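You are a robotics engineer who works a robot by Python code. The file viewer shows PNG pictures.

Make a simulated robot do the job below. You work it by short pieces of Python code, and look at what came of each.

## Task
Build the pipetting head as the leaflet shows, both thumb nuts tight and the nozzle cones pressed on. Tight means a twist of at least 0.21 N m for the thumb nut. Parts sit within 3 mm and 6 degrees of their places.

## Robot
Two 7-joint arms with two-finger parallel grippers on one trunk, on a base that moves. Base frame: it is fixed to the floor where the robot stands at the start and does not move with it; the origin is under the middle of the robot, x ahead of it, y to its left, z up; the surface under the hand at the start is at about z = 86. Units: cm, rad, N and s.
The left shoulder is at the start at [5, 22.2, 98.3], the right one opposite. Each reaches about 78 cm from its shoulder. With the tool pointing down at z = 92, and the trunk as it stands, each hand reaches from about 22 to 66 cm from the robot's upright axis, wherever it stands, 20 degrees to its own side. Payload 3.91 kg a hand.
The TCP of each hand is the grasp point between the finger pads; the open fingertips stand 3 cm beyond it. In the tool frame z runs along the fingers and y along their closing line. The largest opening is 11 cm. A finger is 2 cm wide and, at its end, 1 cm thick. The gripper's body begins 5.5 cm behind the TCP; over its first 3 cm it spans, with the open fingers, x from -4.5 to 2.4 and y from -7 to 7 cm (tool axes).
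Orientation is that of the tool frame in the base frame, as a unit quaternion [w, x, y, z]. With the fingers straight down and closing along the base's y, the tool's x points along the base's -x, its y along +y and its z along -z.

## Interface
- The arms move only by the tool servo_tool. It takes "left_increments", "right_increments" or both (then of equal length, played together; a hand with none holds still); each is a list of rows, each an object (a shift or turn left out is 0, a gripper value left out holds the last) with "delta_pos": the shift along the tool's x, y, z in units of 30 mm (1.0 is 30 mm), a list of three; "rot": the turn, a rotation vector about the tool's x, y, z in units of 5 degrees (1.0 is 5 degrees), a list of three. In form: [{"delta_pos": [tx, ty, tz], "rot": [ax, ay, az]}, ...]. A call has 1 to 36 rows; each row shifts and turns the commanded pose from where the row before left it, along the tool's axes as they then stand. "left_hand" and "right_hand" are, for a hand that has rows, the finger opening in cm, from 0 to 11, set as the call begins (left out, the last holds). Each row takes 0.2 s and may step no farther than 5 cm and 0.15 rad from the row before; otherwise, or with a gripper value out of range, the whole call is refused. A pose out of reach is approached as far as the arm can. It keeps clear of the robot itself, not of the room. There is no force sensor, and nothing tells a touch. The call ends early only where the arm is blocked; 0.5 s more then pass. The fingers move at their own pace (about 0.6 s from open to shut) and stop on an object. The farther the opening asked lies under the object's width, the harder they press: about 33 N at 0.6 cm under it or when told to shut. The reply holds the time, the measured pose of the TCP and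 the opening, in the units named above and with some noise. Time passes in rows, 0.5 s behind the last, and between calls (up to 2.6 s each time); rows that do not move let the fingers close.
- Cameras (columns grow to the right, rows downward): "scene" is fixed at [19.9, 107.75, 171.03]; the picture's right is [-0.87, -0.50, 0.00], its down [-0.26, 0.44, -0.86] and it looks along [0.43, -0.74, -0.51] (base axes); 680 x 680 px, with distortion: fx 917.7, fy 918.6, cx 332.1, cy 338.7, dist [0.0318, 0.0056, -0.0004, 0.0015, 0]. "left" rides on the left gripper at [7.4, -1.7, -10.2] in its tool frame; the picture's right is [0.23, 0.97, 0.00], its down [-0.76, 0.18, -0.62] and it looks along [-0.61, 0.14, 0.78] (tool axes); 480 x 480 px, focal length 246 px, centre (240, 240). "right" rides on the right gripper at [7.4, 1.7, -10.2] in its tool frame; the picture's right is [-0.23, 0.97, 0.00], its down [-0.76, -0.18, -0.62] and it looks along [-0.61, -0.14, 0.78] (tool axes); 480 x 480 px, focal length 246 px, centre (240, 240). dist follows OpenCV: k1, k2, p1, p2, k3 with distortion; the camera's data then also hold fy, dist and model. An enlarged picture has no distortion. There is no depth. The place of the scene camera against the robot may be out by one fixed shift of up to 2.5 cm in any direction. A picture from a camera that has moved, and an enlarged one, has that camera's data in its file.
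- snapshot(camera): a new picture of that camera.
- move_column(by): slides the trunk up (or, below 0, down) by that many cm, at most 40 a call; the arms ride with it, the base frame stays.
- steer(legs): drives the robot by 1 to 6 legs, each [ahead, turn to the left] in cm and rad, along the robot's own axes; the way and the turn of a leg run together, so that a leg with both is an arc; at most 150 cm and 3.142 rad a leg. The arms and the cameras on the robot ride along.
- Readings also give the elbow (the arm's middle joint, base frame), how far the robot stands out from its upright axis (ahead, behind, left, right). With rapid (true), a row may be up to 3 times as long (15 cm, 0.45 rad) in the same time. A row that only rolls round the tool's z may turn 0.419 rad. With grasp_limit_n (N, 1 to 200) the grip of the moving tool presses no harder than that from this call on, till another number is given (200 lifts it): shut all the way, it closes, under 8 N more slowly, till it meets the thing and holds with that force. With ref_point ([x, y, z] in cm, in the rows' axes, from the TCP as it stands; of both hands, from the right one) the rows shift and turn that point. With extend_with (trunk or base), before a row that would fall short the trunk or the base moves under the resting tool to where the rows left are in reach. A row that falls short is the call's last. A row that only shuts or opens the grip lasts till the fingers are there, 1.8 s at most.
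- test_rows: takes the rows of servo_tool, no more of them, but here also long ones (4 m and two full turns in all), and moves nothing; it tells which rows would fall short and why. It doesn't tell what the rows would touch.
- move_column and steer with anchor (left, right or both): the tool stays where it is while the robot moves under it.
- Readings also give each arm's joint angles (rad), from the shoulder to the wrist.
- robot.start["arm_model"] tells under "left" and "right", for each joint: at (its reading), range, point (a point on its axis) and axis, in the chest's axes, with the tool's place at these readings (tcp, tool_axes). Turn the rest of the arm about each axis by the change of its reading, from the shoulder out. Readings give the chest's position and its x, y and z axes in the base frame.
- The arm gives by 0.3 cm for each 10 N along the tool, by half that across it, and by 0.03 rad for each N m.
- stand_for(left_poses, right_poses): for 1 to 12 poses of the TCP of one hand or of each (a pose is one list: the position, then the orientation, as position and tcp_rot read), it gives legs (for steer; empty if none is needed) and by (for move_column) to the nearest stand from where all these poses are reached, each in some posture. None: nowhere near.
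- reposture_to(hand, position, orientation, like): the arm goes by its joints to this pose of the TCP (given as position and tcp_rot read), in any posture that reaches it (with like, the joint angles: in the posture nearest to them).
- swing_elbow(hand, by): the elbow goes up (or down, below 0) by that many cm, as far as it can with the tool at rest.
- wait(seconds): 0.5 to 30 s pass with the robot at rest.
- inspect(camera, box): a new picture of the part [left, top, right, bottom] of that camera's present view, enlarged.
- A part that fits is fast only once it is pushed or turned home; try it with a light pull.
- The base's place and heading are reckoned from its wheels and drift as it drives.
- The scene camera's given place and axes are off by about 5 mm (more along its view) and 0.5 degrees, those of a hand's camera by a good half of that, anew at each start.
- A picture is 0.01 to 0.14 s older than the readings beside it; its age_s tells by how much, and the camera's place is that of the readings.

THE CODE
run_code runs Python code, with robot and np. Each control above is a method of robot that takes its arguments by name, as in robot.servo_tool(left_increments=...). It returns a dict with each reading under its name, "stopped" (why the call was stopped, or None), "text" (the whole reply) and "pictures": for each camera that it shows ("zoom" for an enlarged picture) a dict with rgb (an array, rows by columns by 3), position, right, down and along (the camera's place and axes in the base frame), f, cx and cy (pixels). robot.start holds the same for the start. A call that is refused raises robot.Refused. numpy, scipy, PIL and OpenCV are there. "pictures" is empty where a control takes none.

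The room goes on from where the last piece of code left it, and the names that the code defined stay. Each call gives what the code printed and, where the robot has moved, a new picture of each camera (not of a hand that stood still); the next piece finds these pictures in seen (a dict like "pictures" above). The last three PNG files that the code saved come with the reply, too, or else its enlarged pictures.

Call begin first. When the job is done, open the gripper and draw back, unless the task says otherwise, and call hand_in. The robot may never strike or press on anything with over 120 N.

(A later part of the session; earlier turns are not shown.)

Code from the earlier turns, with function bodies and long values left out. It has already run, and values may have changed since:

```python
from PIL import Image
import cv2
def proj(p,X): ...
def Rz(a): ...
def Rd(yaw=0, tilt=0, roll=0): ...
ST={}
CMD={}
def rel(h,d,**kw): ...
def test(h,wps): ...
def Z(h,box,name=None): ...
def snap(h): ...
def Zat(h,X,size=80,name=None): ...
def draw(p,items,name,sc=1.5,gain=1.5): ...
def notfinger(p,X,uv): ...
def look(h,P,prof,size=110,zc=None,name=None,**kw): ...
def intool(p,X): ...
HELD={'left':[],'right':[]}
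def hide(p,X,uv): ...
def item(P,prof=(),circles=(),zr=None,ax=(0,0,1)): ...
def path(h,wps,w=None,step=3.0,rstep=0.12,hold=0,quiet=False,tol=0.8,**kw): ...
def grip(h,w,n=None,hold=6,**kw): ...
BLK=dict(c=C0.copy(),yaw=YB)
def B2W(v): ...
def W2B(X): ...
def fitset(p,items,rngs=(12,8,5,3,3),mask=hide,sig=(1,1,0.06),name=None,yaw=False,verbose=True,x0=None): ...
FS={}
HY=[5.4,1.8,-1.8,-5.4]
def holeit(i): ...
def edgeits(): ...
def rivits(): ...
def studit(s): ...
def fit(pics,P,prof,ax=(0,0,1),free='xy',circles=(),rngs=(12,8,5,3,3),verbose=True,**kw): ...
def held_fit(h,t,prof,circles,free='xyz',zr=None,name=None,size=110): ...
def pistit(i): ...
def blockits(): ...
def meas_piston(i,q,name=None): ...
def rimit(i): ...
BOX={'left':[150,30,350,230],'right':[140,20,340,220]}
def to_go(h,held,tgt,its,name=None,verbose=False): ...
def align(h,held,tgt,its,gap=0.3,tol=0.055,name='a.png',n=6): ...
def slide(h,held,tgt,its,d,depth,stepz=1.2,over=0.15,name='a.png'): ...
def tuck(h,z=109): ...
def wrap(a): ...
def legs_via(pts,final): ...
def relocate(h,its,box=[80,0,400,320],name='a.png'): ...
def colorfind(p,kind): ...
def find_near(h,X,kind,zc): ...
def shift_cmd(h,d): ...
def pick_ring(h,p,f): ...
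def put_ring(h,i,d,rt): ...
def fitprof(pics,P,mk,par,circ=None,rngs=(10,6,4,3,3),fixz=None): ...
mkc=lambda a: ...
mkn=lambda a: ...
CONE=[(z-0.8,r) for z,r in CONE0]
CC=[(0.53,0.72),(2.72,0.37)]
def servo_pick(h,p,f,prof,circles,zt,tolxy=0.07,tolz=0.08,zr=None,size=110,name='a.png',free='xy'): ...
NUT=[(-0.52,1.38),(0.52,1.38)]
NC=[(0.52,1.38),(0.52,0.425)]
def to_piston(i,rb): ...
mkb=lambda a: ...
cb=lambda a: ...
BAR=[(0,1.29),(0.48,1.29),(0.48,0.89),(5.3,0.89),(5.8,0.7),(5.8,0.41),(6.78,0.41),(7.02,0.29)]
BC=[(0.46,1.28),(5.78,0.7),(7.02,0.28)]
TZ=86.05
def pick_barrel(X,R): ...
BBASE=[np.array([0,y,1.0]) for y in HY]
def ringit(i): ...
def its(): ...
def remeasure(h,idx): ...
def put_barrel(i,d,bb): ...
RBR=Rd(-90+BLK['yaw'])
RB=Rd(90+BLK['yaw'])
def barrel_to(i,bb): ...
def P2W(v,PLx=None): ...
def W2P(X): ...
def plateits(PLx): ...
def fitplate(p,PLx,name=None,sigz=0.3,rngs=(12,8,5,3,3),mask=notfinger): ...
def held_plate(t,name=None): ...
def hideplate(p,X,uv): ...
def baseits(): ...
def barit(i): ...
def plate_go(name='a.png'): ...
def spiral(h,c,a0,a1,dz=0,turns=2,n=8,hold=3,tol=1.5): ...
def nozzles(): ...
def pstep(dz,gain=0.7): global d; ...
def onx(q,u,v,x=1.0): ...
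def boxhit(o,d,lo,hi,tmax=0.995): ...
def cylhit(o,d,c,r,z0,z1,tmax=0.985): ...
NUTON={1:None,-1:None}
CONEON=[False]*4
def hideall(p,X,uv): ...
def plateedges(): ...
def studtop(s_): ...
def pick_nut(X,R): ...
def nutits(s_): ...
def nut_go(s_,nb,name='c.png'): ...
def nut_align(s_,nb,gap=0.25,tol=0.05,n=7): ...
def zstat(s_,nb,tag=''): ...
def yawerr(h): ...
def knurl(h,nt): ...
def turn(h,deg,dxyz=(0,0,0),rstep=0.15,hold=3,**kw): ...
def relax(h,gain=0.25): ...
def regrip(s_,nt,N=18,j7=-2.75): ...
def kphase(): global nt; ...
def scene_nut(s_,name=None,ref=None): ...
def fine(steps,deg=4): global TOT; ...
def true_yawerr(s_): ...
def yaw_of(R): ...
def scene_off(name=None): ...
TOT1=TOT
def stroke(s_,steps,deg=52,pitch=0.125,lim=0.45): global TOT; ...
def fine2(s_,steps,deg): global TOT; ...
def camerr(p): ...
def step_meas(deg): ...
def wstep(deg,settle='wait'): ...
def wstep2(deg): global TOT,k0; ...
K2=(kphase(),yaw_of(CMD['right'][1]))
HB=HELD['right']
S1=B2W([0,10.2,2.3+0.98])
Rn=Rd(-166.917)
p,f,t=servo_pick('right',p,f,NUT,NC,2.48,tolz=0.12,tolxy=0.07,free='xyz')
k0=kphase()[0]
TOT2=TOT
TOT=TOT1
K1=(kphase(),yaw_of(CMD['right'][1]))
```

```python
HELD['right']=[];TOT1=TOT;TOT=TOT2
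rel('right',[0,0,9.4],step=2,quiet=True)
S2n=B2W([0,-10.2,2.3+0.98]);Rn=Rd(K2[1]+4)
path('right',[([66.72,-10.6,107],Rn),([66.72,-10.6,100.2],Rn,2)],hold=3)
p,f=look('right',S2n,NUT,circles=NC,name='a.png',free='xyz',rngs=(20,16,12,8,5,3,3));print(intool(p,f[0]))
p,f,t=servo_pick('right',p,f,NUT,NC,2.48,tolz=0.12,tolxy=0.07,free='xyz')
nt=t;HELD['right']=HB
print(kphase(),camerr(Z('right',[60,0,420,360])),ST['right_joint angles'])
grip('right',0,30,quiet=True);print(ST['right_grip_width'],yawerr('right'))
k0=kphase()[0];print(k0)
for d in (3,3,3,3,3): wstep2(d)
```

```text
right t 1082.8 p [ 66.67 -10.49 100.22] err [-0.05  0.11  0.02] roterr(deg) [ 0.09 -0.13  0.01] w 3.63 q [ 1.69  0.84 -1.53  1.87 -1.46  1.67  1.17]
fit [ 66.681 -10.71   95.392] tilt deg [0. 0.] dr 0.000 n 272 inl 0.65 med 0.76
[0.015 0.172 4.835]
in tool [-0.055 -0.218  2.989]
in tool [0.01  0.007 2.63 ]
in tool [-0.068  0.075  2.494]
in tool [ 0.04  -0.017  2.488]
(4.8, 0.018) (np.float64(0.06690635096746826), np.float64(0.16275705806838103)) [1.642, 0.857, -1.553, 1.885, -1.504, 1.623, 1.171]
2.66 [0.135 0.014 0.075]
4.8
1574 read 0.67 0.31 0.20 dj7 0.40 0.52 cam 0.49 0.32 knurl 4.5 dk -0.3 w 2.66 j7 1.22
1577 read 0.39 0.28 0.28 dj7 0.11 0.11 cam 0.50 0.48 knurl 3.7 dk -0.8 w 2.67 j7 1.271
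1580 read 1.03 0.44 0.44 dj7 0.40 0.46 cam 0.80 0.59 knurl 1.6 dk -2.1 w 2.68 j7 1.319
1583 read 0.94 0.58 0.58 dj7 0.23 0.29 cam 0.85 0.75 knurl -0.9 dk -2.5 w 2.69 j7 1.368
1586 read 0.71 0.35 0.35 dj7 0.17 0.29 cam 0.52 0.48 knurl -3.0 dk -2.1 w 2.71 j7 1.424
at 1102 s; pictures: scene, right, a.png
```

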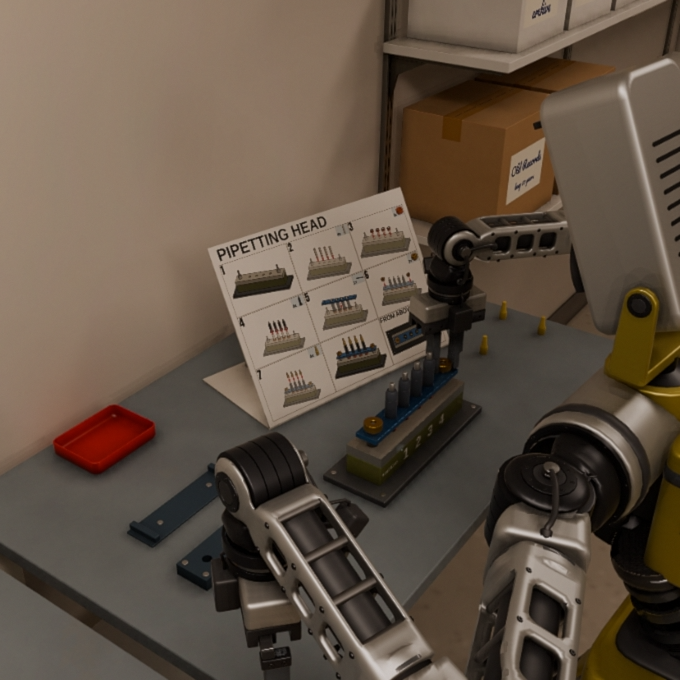

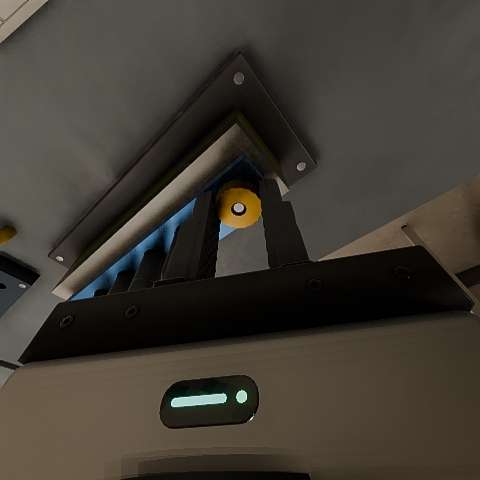

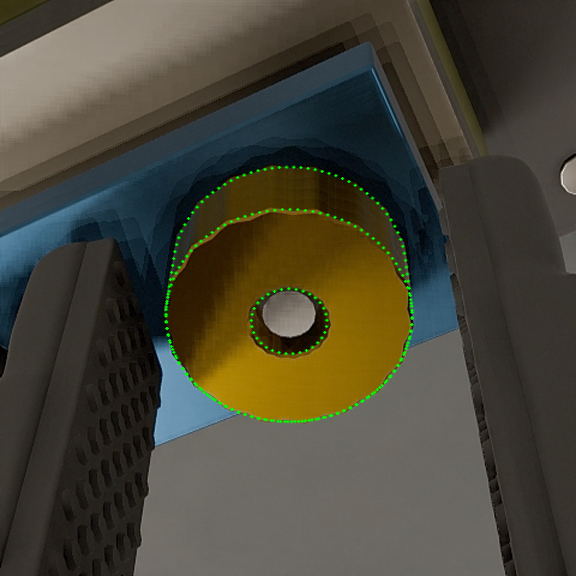

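```python
grip('right',3.6,200,hold=3,quiet=True)
K2=(kphase(),yaw_of(CMD['right'][1]));print(K2,camerr(Z('right',[60,0,420,360])))
HELD['right']=[]
rel('right',[0,0,9.5],step=2,quiet=True)
print(CONE,CC,BAR,BC,BBASE,CONEON,BOX)
print(yaw_of(RB),yaw_of(RBR),yaw_of(CMD['right'][1]),ST['right_joint angles'])
```

```text
((-2.8, 0.018), np.float64(144.84566196396057)) (np.float64(0.26998654899997215), np.float64(0.5288610000511423))
[(-0.8, 0.72), (0.53, 0.72), (1.01, 0.55), (2.7199999999999998, 0.37)] [(0.53, 0.72), (2.72, 0.37)] [(0, 1.29), (0.48, 1.29), (0.48, 0.89), (5.3, 0.89), (5.8, 0.7), (5.8, 0.41), (6.78, 0.41), (7.02, 0.29)] [(0.46, 1.28), (5.78, 0.7), (7.02, 0.28)] [array([0.024, 5.479, 1.   ]), array([0.069, 1.834, 1.   ]), array([ 0.012, -1.829,  1.   ]), array([-0.083, -5.393,  1.   ])] [False, False, False, False] {'left': [150, 30, 350, 230], 'right': [140, 20, 340, 220]}
82.34462101336115 -97.65537898663885 144.84566196396057 [1.799, 0.817, -1.442, 1.791, -1.344, 1.819, 1.41]
at 1105 s; pictures: scene, right, 2955_zoom.png, 2958_zoom.png, 2959_zoom.png
```

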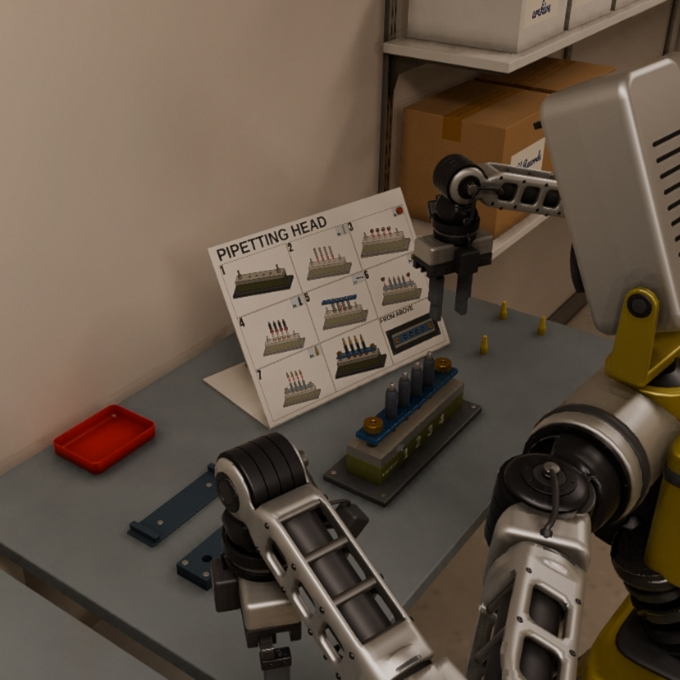

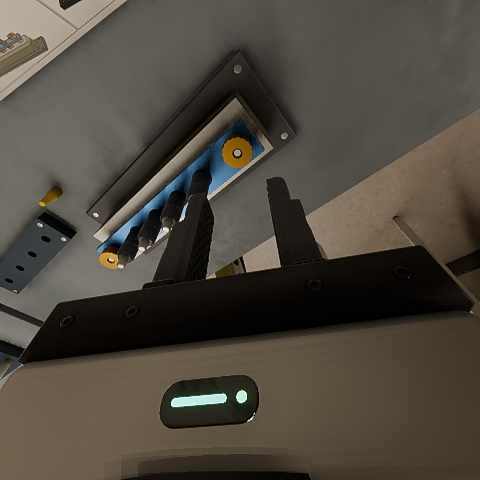

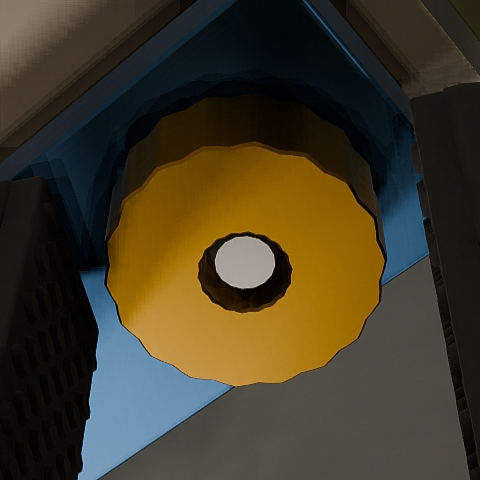

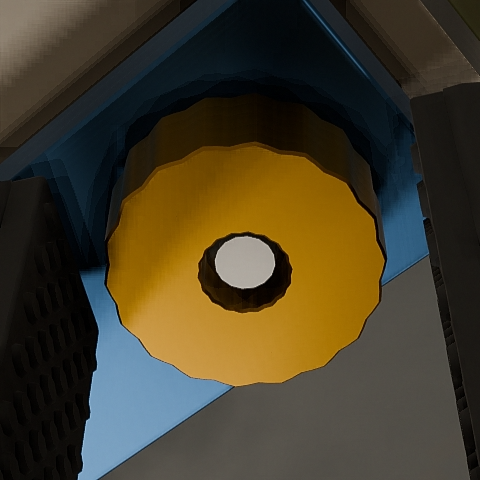

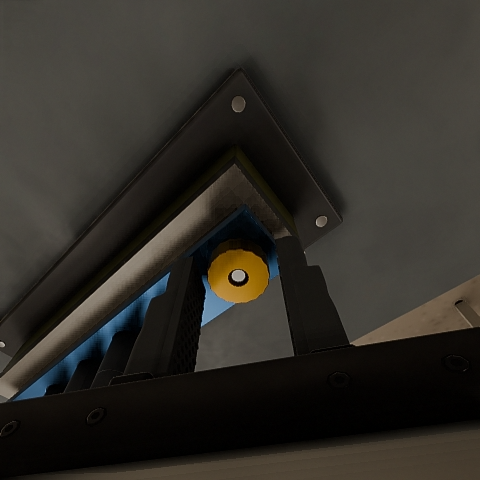

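```python
RBR=Rd(-90+BLK['yaw'])
NOZ=[(5.8,0.41),(6.78,0.41),(7.02,0.29)]
def meas_noz(name=None,idx=range(4)):
    p=Z('right',[60,0,420,360])
    x=fitset(p,edgeits()+rivits(),mask=hideall,yaw=True,rngs=(10,6,4,3,3));cen=FS['cen'].copy()
    out={};ds=[]
    for i in idx:
        P0=B2W(BBASE[i]);P0=(P0-cen)@Rz(np.degrees(x[3])).T+cen+x[:3]
        uv=proj(p,P0+[0,0,6.5])
        q=Zat('right',P0+[0,0,6.0],80)
        # same robot pose: carry the registration over in the tool frame
        Pq=q['pt']+q['Rt']@intool(p,P0)
        f=fit(q,Pq,BAR,circles=[(5.78,0.7),(7.02,0.28)],zr=(4.5,7.1),free='xy',mask=notfinger,rngs=(14,10,6,4,3))
        Pp=p['pt']+p['Rt']@intool(q,f[0]);Pb=W2B((Pp-cen-x[:3])@Rz(np.degrees(x[3]))+cen)
        out[i]=Pb;print(i,Pb)
        ds.append(cv2.resize(draw(q,[(f[0],BAR,f[1],[(5.78,0.7),(7.02,0.28)])],None,sc=1.0),(400,400)))
    if name: Image.fromarray(np.hstack(ds)).save(name)
    return out
c=B2W([0,0,0])
path('right',[([c[0]-1,c[1],107],Rd(180+BLK['yaw']))],hold=4,w=8)
o1=meas_noz('a.png')
```

```text
right t 1106.5 p [ 67.02  -0.28 107.37] err [-0.092  0.168  0.37 ] roterr(deg) [ 0.21 -0.24  0.2 ] w 7.96 q [ 1.78  0.55 -1.42  1.78 -1.34  1.78  1.19]
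set shift [-0.05  -0.057 -0.036] yaw -0.19 n 191 inl 0.92 med 0.13
fit [68.787  4.796 93.171] tilt deg [0. 0.] dr 0.000 n 177 inl 0.66 med 0.54
0 [0.016 5.35  1.   ]
fit [68.315  1.242 93.171] tilt deg [0. 0.] dr 0.000 n 186 inl 0.67 med 0.55
1 [0.019 1.765 1.   ]
fit [67.845 -2.311 93.171] tilt deg [0. 0.] dr 0.000 n 195 inl 0.67 med 0.50
2 [ 0.025 -1.819  1.   ]
fit [67.329 -5.878 93.171] tilt deg [0. 0.] dr 0.000 n 203 inl 0.63 med 0.52
3 [-0.014 -5.423  1.   ]
at 1107 s; pictures: scene, right, a.png
```

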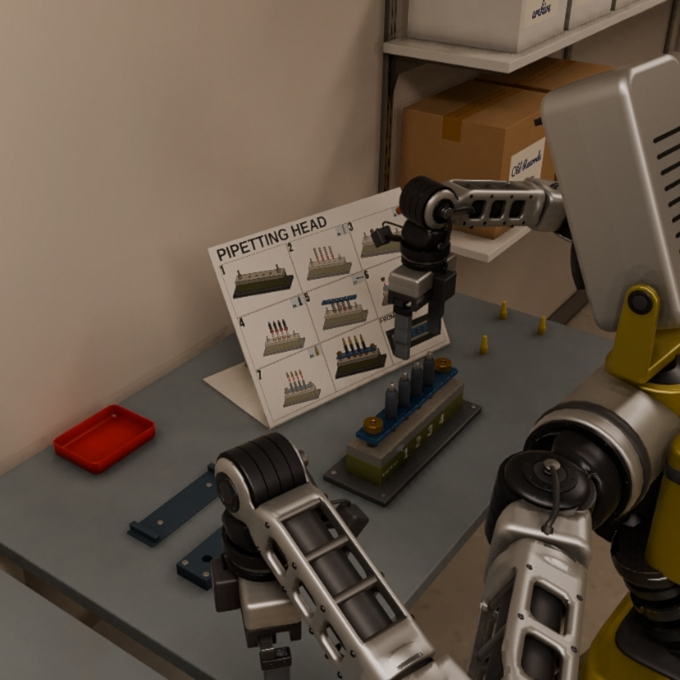

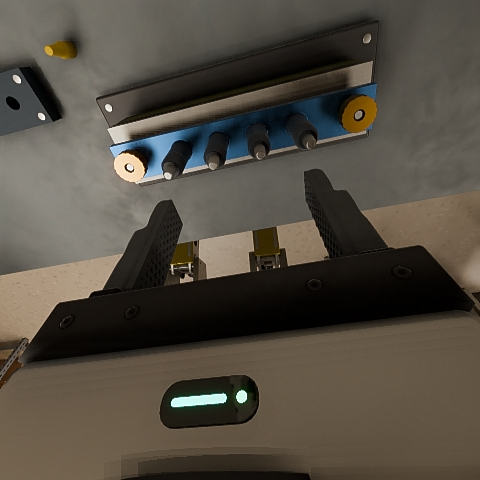

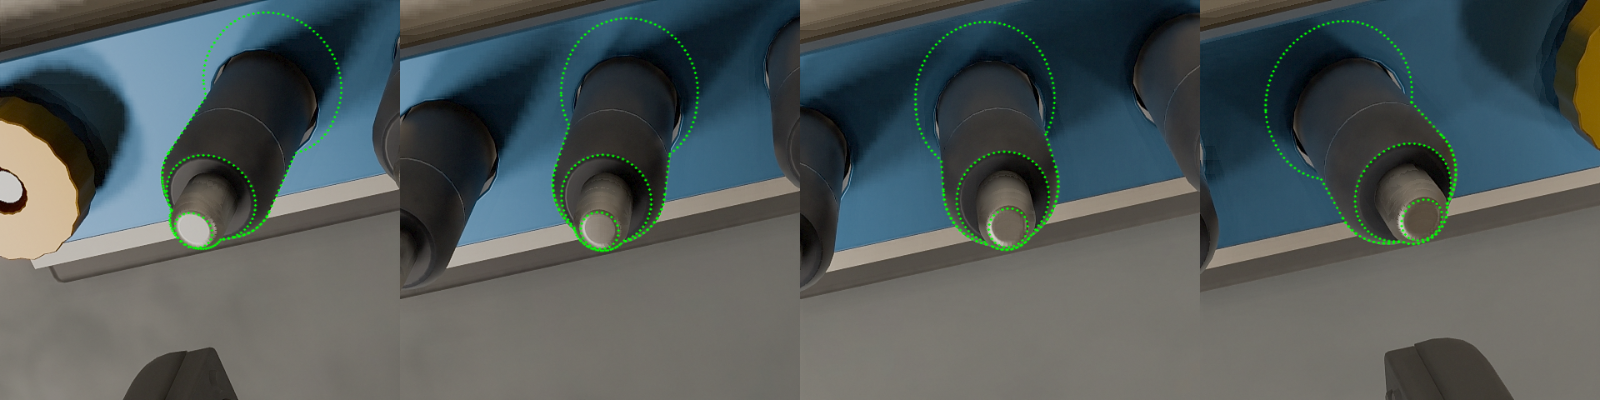

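```python
c=B2W([0,-3,0])
path('right',[([c[0],c[1],107],Rd(220)),([c[0],c[1],107],RBR)],hold=4)
o2=meas_noz('a.png')
print(ST['chest position'])
for X,ys in (((66.9,-32.5),(-97,-70,-50)),((59.6,-44.6),(-97,-60)),((68,-46.5),(-97,-60,-47))):
    for y in ys:
        print(X,y,end=' ');test('right',[([62,-25,107],Rd(y)),([X[0],X[1],104],Rd(y)),([X[0],X[1],89.3],Rd(y))])
```

```text
right t 1110.2 p [ 67.75  -3.26 107.38] err [0.026 0.162 0.38 ] roterr(deg) [0.09 0.08 0.21] w 7.96 q [ 1.78  0.61 -1.43  1.77 -1.34  1.79 -0.47]
set shift [0.04  0.042 0.019] yaw -0.15 n 161 inl 0.98 med 0.06
fit [68.859  4.898 93.225] tilt deg [0. 0.] dr 0.000 n 246 inl 0.79 med 0.39
0 [0.002 5.35  1.   ]
fit [68.39   1.314 93.225] tilt deg [0. 0.] dr 0.000 n 224 inl 0.71 med 0.59
1 [0.01  1.736 1.   ]
fit [67.935 -2.241 93.225] tilt deg [0. 0.] dr 0.000 n 194 inl 0.62 med 0.90
2 [ 0.027 -1.848  1.   ]
fit [67.422 -5.799 93.225] tilt deg [0. 0.] dr 0.000 n 164 inl 0.66 med 0.62
3 [-0.012 -5.443  1.   ]
[29.16, 17.59, 113.95]
(66.9, -32.5) -97 every row is in reach
(66.9, -32.5) -70 every row is in reach
(66.9, -32.5) -50 every row is in reach
(59.6, -44.6) -97 every row is in reach
(59.6, -44.6) -60 every row is in reach
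(68, -46.5) -97 every row is in reach
(68, -46.5) -60 every row is in reach
(68, -46.5) -47 every row is in reach
at 1110 s; pictures: scene, right, a.png
```

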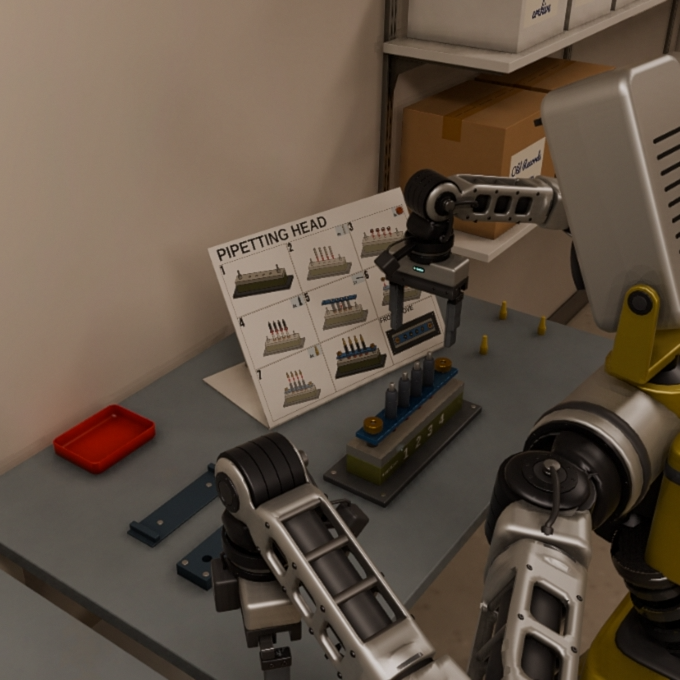

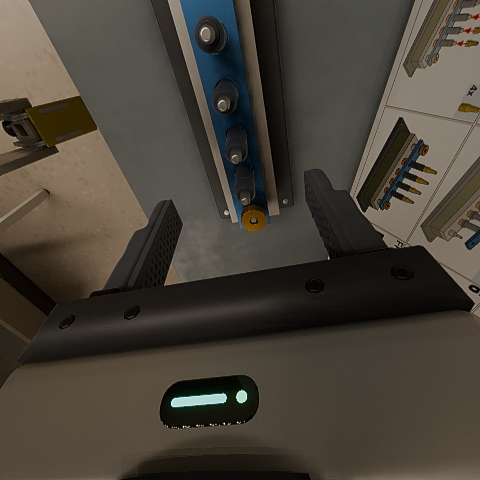

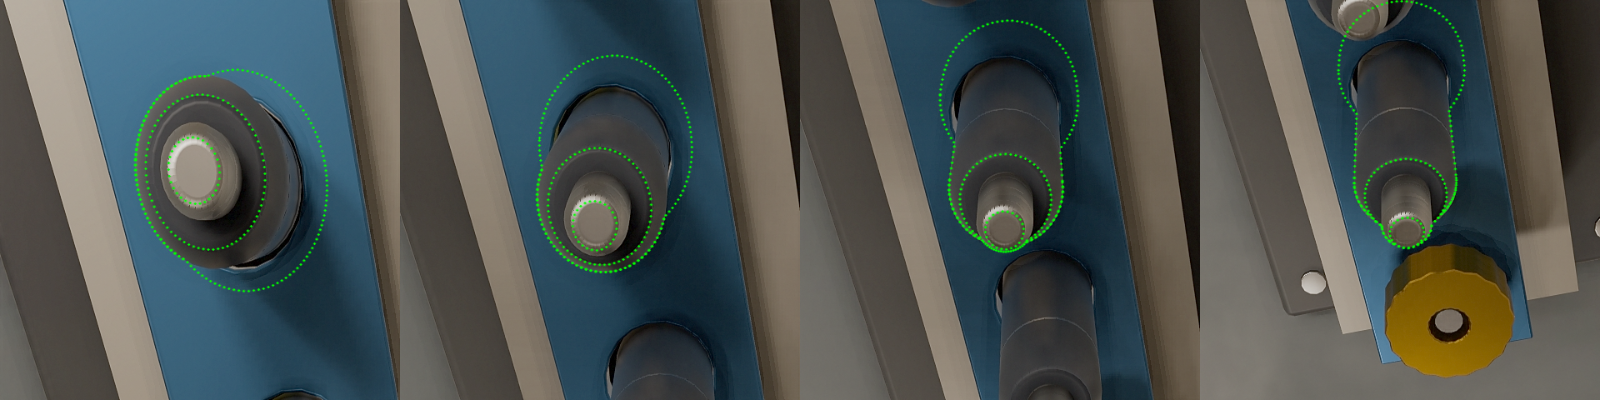

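```python
for i in range(4): BBASE[i]=(o1[i]+o2[i])/2
def over_cone(X,R,via=()):
    path('right',list(via)+[([X[0],X[1],106],R)],w=3.6,hold=4,grasp_limit_n=200)
    c=find_near('right',X,'yellow',TZ+1.6);print('colour',c)
    p,f=look('right',np.array([c[0],c[1],TZ+0.8-0.08]),CONE,circles=CC,name='a.png',free='xy',size=70,rngs=(24,16,12,8,5,3,3))
    return f[0]
XC=over_cone((66.9,-32.5),Rd(-30),via=[([62,-22,107],Rd(-60))]);print(XC)
```

```text
right t 1113.5 p [ 67.18 -32.48 106.44] err [0.28 0.02 0.44] roterr(deg) [-0.08  0.14  0.2 ] w 3.57 q [ 1.74  1.06 -1.41  1.35 -1.56  1.89 -2.53]
colour [ 66.67  -32.564  87.65 ]
fit [ 66.756 -32.657  86.77 ] tilt deg [0. 0.] dr 0.000 n 166 inl 0.90 med 0.35
[ 66.756 -32.657  86.77 ]
at 1114 s; pictures: scene, right, a.png
```

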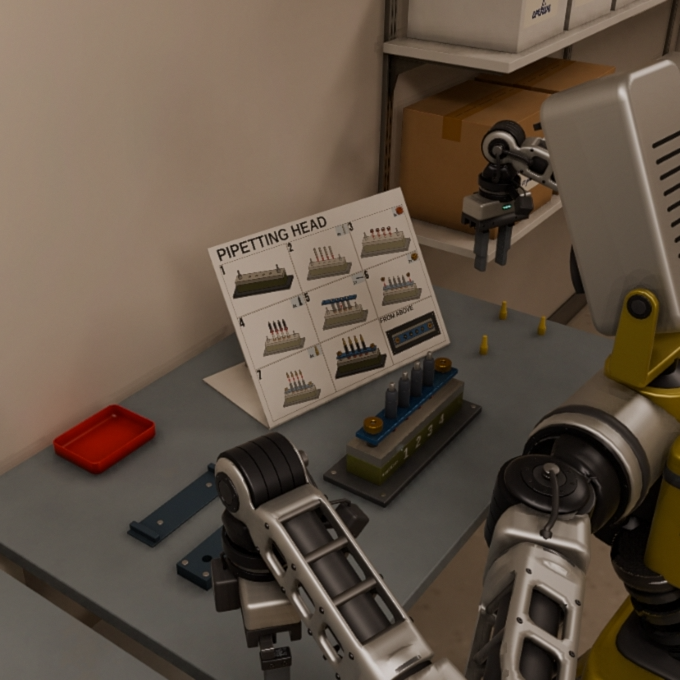

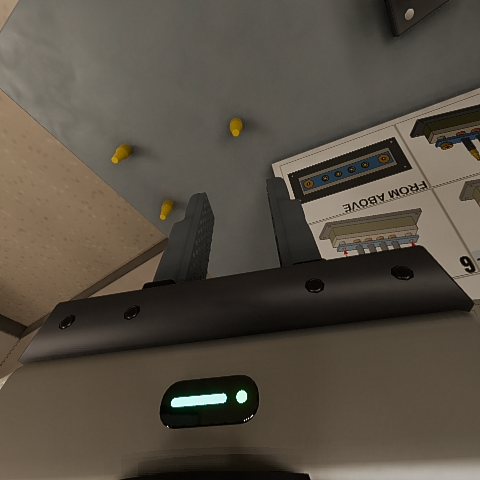

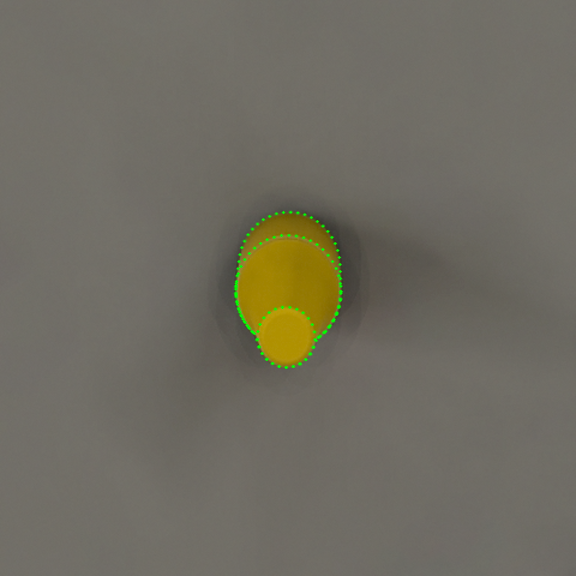

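```python
def resync(h='right'):
    p,R=CMD[h];s=snap(h);CMD[h]=(s['pt'].copy(),R)
def pick_cone(X,R,N=20):
    resync()
    path('right',[([X[0],X[1],98],R),(X+[0,0,6.3],R,2)],hold=4)
    p,f=look('right',X,CONE,circles=CC,name='a.png',free='xy',rngs=(20,16,12,8,5,3,3));print(intool(p,f[0]))
    p,f,t=servo_pick('right',p,f,CONE,CC,2.48,tolz=0.12,tolxy=0.08,free='xy')
    grip('right',0,N);assert 1.1<ST['right_grip_width']<1.6
    rel('right',[0,0,4],step=1.2,hold=2,quiet=True)
    n,a=held_fit('right',t,CONE,CC,'xyz',name='b.png');print(n)
    HELD['right']=[((-0.76,-0.76,n[2]-1.1),(0.76,0.76,n[2]+0.83)),((-0.55,-0.55,n[2]-2.75),(0.55,0.55,n[2]))]
    return n
ct=pick_cone(XC,Rd(-30))
```

```text
right t 1115.6 p [ 66.29 -32.49  92.94] err [-0.466  0.167 -0.13 ] roterr(deg) [-0.08  0.14  0.09] w 3.57 q [ 1.52  1.15 -1.54  1.47 -1.59  1.55 -2.51]
fit [ 66.79  -32.599  86.77 ] tilt deg [0. 0.] dr 0.000 n 173 inl 0.86 med 0.29
[-0.362  0.181  6.176]
in tool [ 0.108 -0.073  2.849]
in tool [-0.015  0.025  2.439]
right t 1120.4 p [ 66.66 -32.68  89.25] err [-0.393  0.003 -0.111] roterr(deg) [-0.08  0.14  0.09] w 1.33 q [ 1.44  1.13 -1.56  1.44 -1.61  1.46 -2.52]
fit [ 66.96  -32.723  90.798] tilt deg [ 0.05 -0.01] dr 0.000 n 118 inl 0.86 med 0.46
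[-0.059  0.011  2.518]
at 1122 s; pictures: scene, right, a.png, b.png
```

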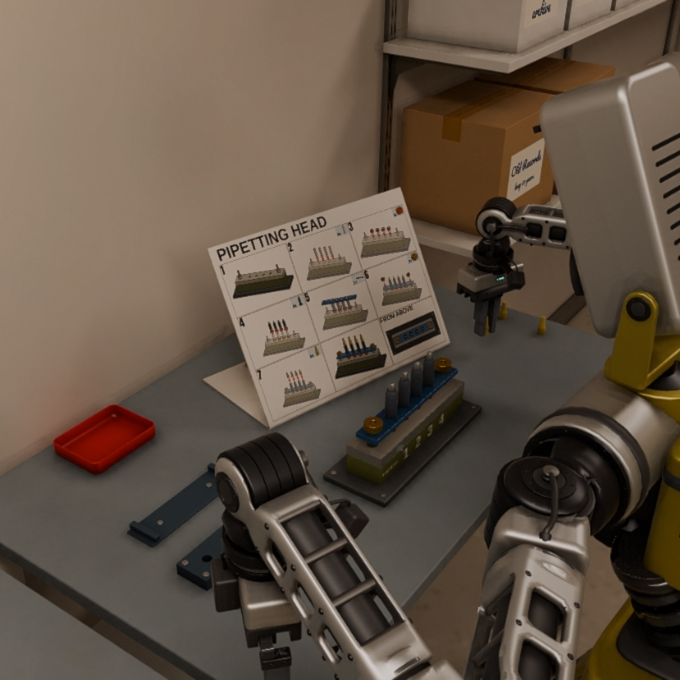

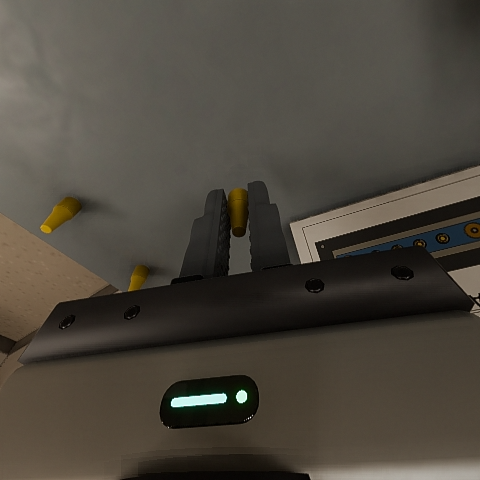

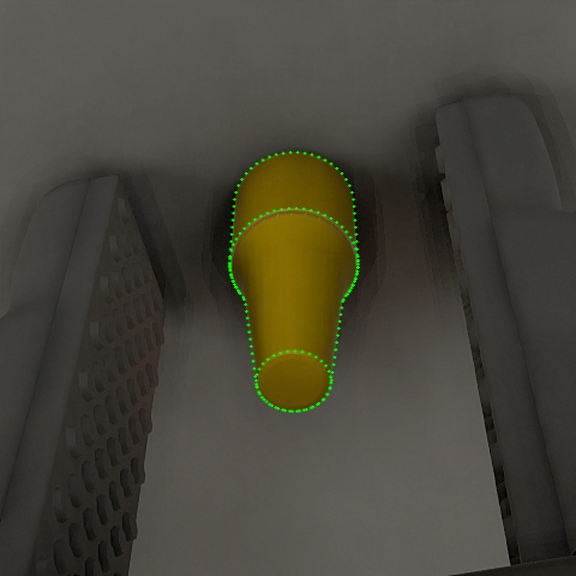

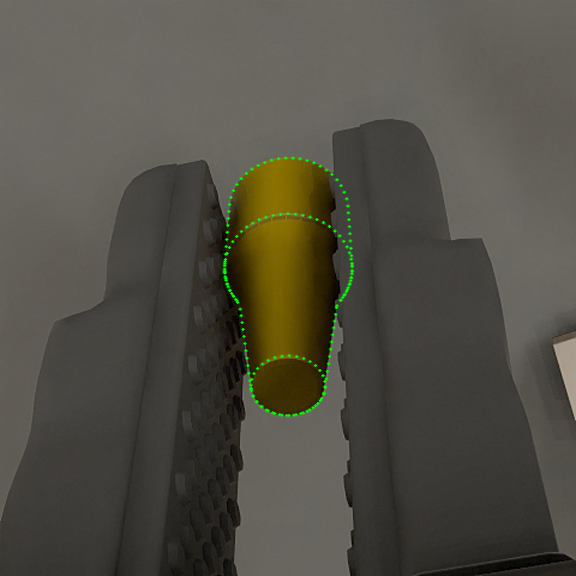

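```python
ct=np.array([-0.04,0.01,2.48])
def coneits(i): return edgeits()+rivits()+[item(B2W(BBASE[j]),BAR,[(5.78,0.7),(7.02,0.28)] if not CONEON[j] else [],zr=(3,7.1) if not CONEON[j] else (3,5.6)) for j in range(4) if abs(j-i)<=2]
def hidec(p,X,uv):
    ok=hide(p,X,uv)
    o=W2B(p['position']);d=W2B(X)-o
    ok&=~boxhit(o,d,(-1.9,-12.1,1.45),(1.9,12.1,2.22),0.99)
    ok&=~boxhit(o,d,(-3.05,-12.55,-5),(3.05,12.55,-0.2),0.98)
    for k,y in enumerate(HY):
        ok&=~cylhit(o,d,(0,y),0.8,2.3,6.3,0.93)
        if CONEON[k]: ok&=~cylhit(o,d,(0,y),0.6,6.3,10.3,0.95)
    for s_,z in NUTON.items():
        ok&=~cylhit(o,d,(0,s_*10.2),1.45,z+0.4,z+1.55,0.99)
    return ok
def cone_go(i,ct,name='c.png'):
    p=Z('right',[110,0,370,260]);sh=fitset(p,coneits(i),mask=hidec,name=name,verbose=False,rngs=(12,8,5,3,3),sig=(1,1,0.15))
    d=p['Rt']@(intool(p,B2W(BBASE[i]+[0,0,7.02])+sh)-(ct+[0,0,0.8]))
    e=BLK['c'][2]+8.02-d[2]+ct[2]+0.8-CMD['right'][0][2]
    print('to go',d,'sh',sh,'n %d inl %.2f'%(FS['n'],FS['inl']),' true-cmd z %.2f'%e);return d,e
def carry(i,ct,via=()):
    N=B2W(BBASE[i]+[0,0,7.02]);p0,R=CMD['right']
    path('right',[([p0[0],p0[1],108],R)]+list(via)+[([N[0],N[1],108],RBR),(N+[0,0,1.2+ct[2]+0.8],RBR,1.5)],hold=4)
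    resync()
carry(3,ct,via=[([63,-20,108],Rd(-65))])
n,a=held_fit('right',ct,CONE,CC,'xyz',name='b.png');print(n)
n,a=held_fit('right',ct,CONE,CC,'xyab');print(n,np.degrees(a))
d,e=cone_go(3,ct)
Z('scene',[395,320,465,390],'a.png');
```

```text
right t 1126.4 p [ 67.12  -5.72 104.55] err [-0.277  0.113 -0.156] roterr(deg) [-0.24  0.1   0.37] w 1.33 q [ 1.79  0.7  -1.51  1.82 -1.36  1.72 -0.52]
fit [ 67.156  -5.709 102.039] tilt deg [0.06 0.23] dr 0.000 n 118 inl 0.80 med 0.36
[-0.04   0.014  2.487]
fit [ 67.158  -5.705 102.045] tilt deg [0.07 0.24] dr 0.000 n 120 inl 0.82 med 0.34
[-0.036  0.015  2.48 ] [  0.016   0.005 -57.296]
to go [ 0.22  -0.035 -1.005] sh [-0.025  0.088  0.014] n 310 inl 0.84  true-cmd z -0.01
at 1126 s; pictures: scene, right, b.png, c.png, a.png
```

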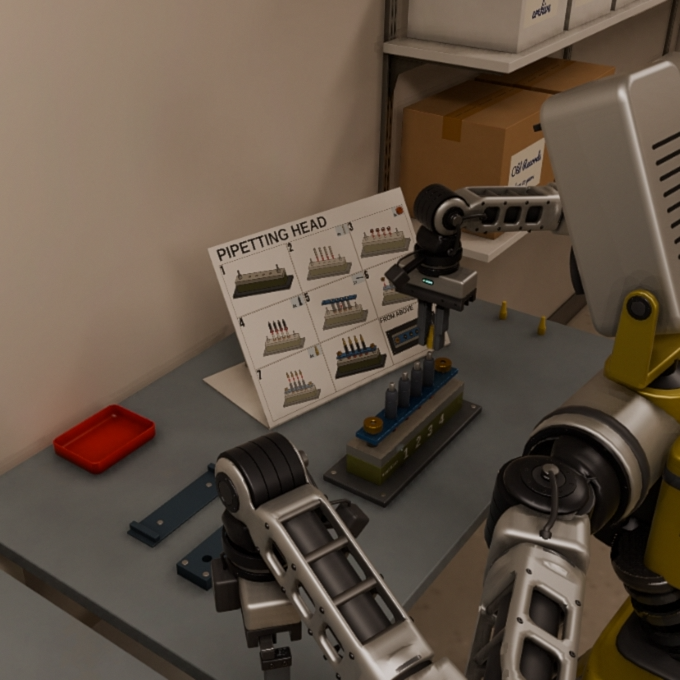

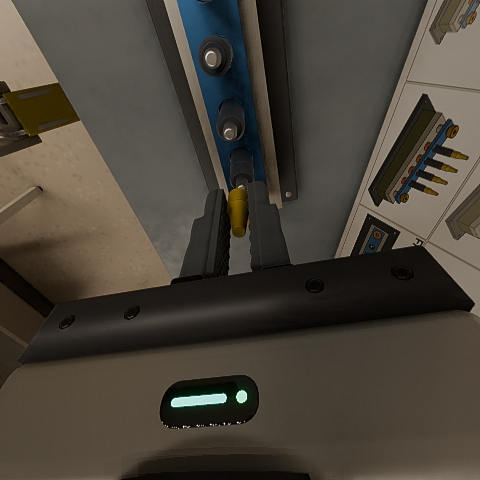

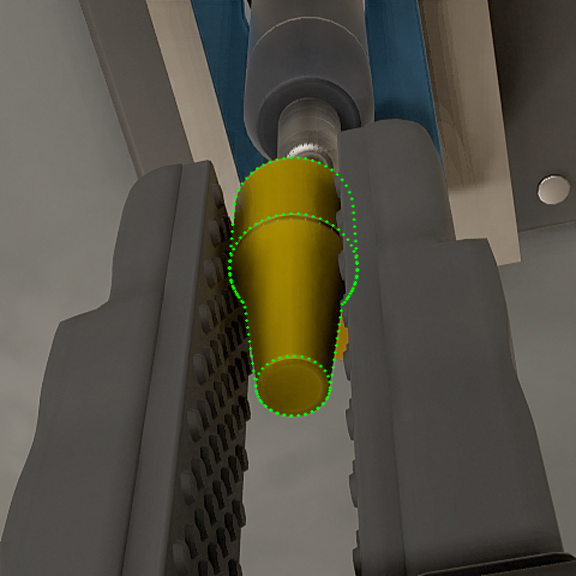

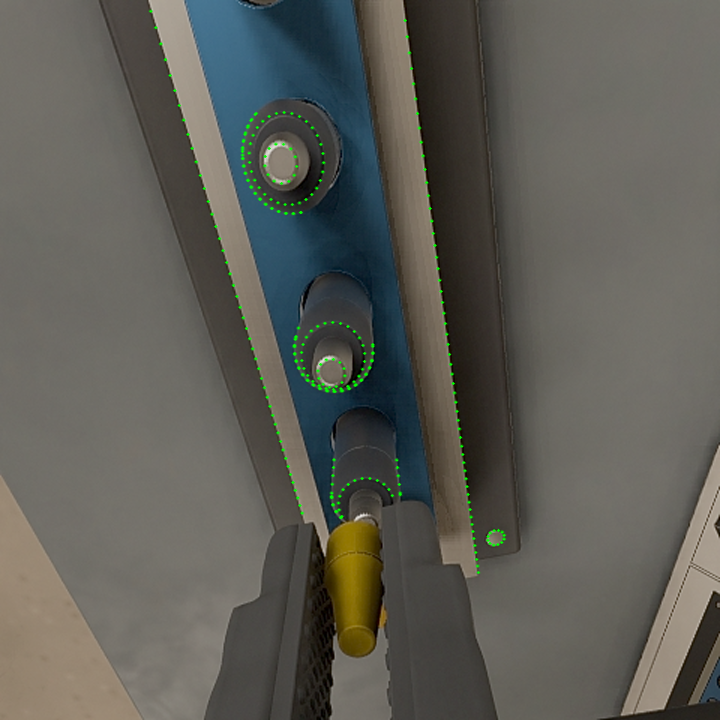

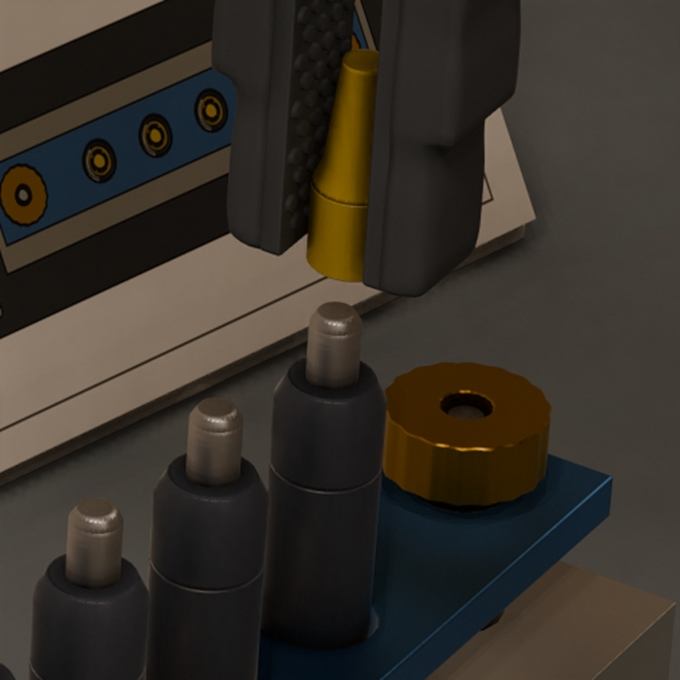

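```python
def cone_align(i,ct,gap=0.25,tol=0.055,n=7):
    for k in range(n):
        d,e=cone_go(i,ct)
        assert np.linalg.norm(d[:2])<0.8
        if np.linalg.norm(d[:2])<tol and abs(d[2]+gap)<0.17 or k==n-1: break
        g=1.0 if np.linalg.norm(d[:2])>0.15 else 0.8
        rel('right',[g*d[0],g*d[1],d[2]+gap],step=0.7,hold=3,quiet=True)
    return d,e
d,e=cone_align(3,ct)
Z('scene',[408,325,454,371],'a.png');Z('right',[190,140,290,240],'b.png');
```

```text
to go [ 0.221 -0.031 -1.003] sh [-0.024  0.091  0.016] n 311 inl 0.84  true-cmd z -0.02
to go [ 0.001 -0.037 -0.243] sh [-0.082 -0.02  -0.014] n 301 inl 0.85  true-cmd z -0.02
at 1128 s; pictures: scene, right, c.png, a.png, b.png
```

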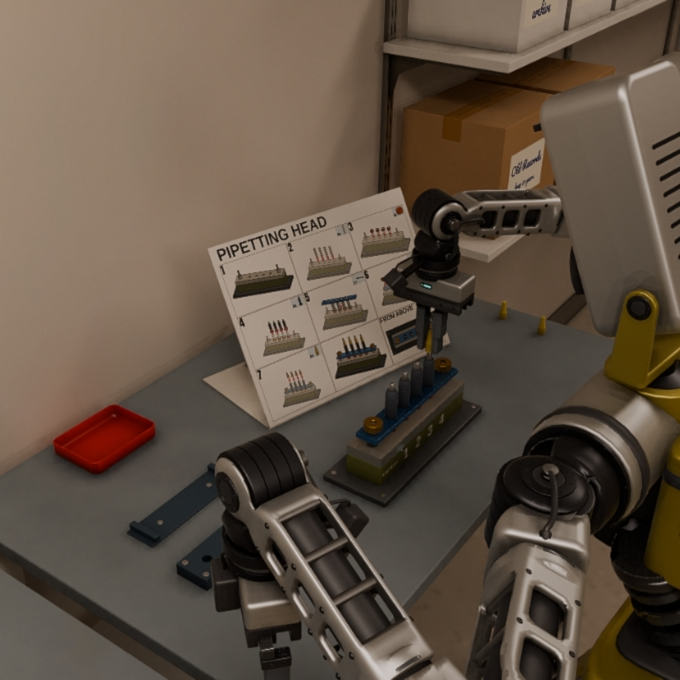

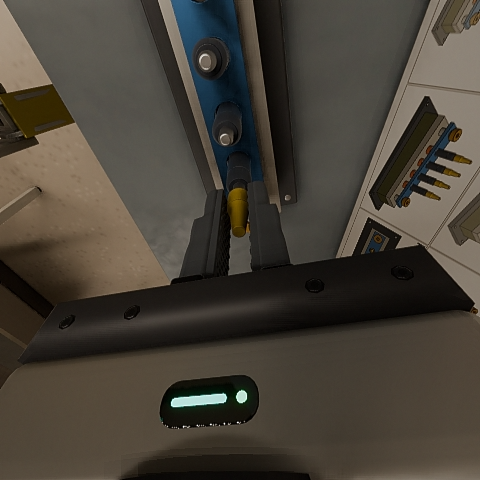

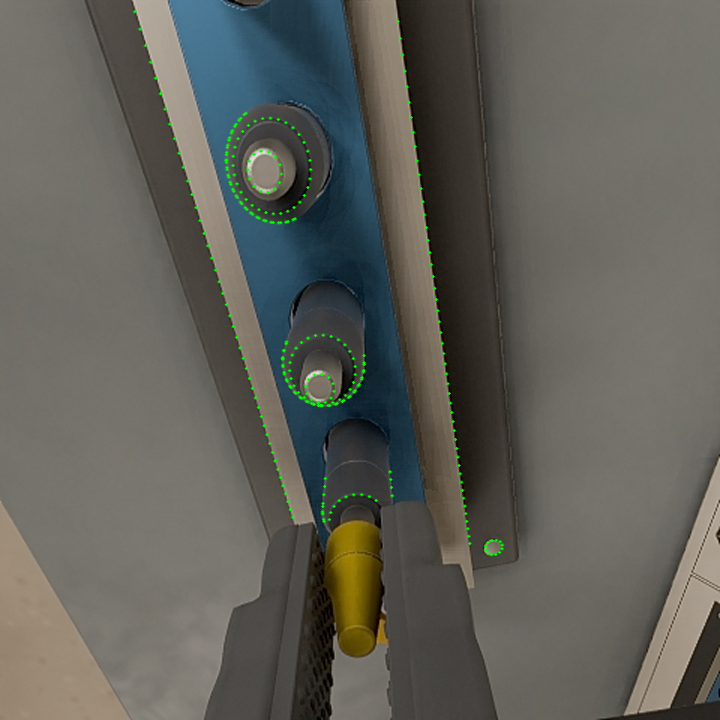

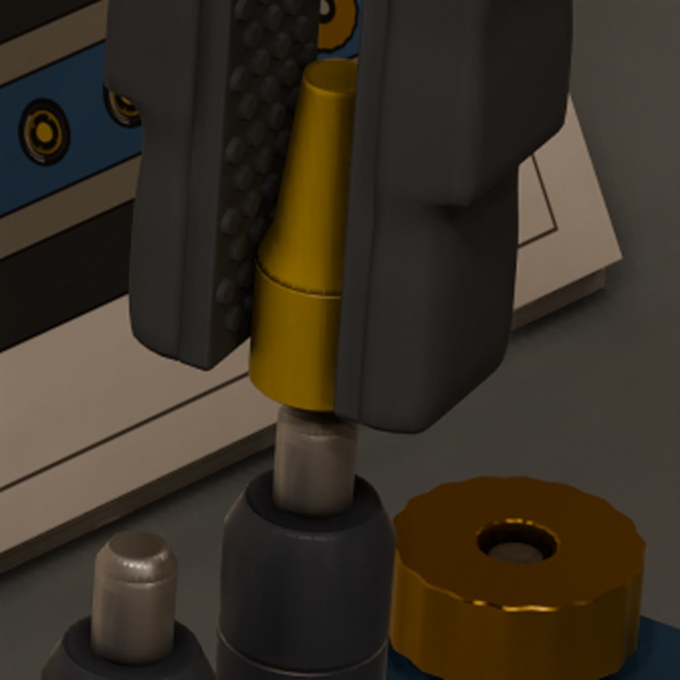

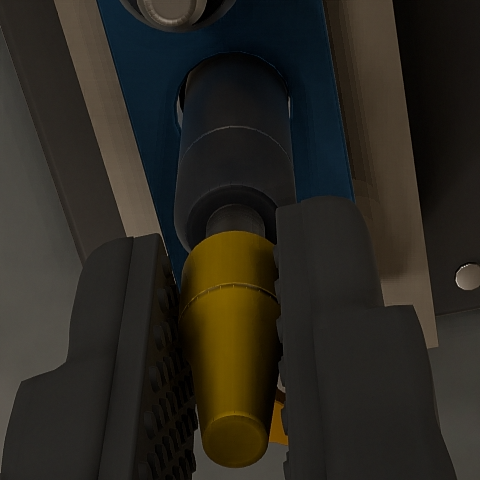

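```python
def cone_down(i,ct,e0,emax=0.42,step=0.25,n=9):
    for k in range(n):
        rel('right',[0,0,-step],hold=2,quiet=True,tol=1.6)
        d,e=cone_go(i,ct)
        s=snap('right');P=s['pt']+s['Rt']@ct
        p,f=look('right',P,CONE,circles=CC,free='xyz',size=110,rngs=(10,6,4,3,3),ax=-s['Rt'][:,2],verbose=False);t=intool(p,f[0])
        print('    step',k,'depth %.2f give %.2f (%.0f N)'%(d[2]+t[2]-ct[2],e-e0,(e-e0)/0.03),'in tool',t)
        if e-e0>emax or abs(t[2]-ct[2])>0.25: break
    return d,e,t
e0=e
d,e,t=cone_down(3,ct,e0)
Z('scene',[408,325,454,371],'a.png');Z('right',[190,140,290,240],'b.png');
```

```text
to go [-0.012 -0.039 -0.041] sh [-0.058 -0.018  0.021] n 296 inl 0.88  true-cmd z 0.03
    step 0 depth -0.04 give 0.05 (2 N) in tool [-0.033  0.017  2.477]
to go [-0.02  -0.039  0.152] sh [-0.107 -0.151  0.02 ] n 295 inl 0.85  true-cmd z 0.08
    step 1 depth 0.15 give 0.10 (3 N) in tool [-0.031  0.018  2.474]
to go [-0.007 -0.042  0.336] sh [-0.075 -0.027 -0.06 ] n 297 inl 0.83  true-cmd z 0.15
    step 2 depth 0.33 give 0.17 (6 N) in tool [-0.029  0.018  2.471]
to go [ 0.036 -0.101  0.542] sh [-0.09   0.013 -0.001] n 296 inl 0.81  true-cmd z 0.19
    step 3 depth 0.53 give 0.22 (7 N) in tool [-0.029  0.018  2.472]
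to go [-0.029 -0.139  0.888] sh [-0.091 -0.046 -0.038] n 293 inl 0.85  true-cmd z 0.10
    step 4 depth 0.88 give 0.12 (4 N) in tool [-0.03   0.018  2.473]
to go [-0.01  -0.122  1.155] sh [-0.073  0.012  0.048] n 293 inl 0.88  true-cmd z 0.08
    step 5 depth 1.15 give 0.10 (3 N) in tool [-0.033  0.017  2.479]
to go [-0.091 -0.069  1.243] sh [-0.095  0.055  0.001] n 293 inl 0.87  true-cmd z 0.24
    step 6 depth 1.24 give 0.26 (9 N) in tool [-0.031  0.019  2.474]
to go [-0.092 -0.087  1.233] sh [-0.113  0.046 -0.042] n 292 inl 0.87  true-cmd z 0.50
    step 7 depth 1.22 give 0.52 (17 N) in tool [-0.03   0.018  2.472]
at 1133 s; pictures: scene, right, c.png, a.png, b.png
```

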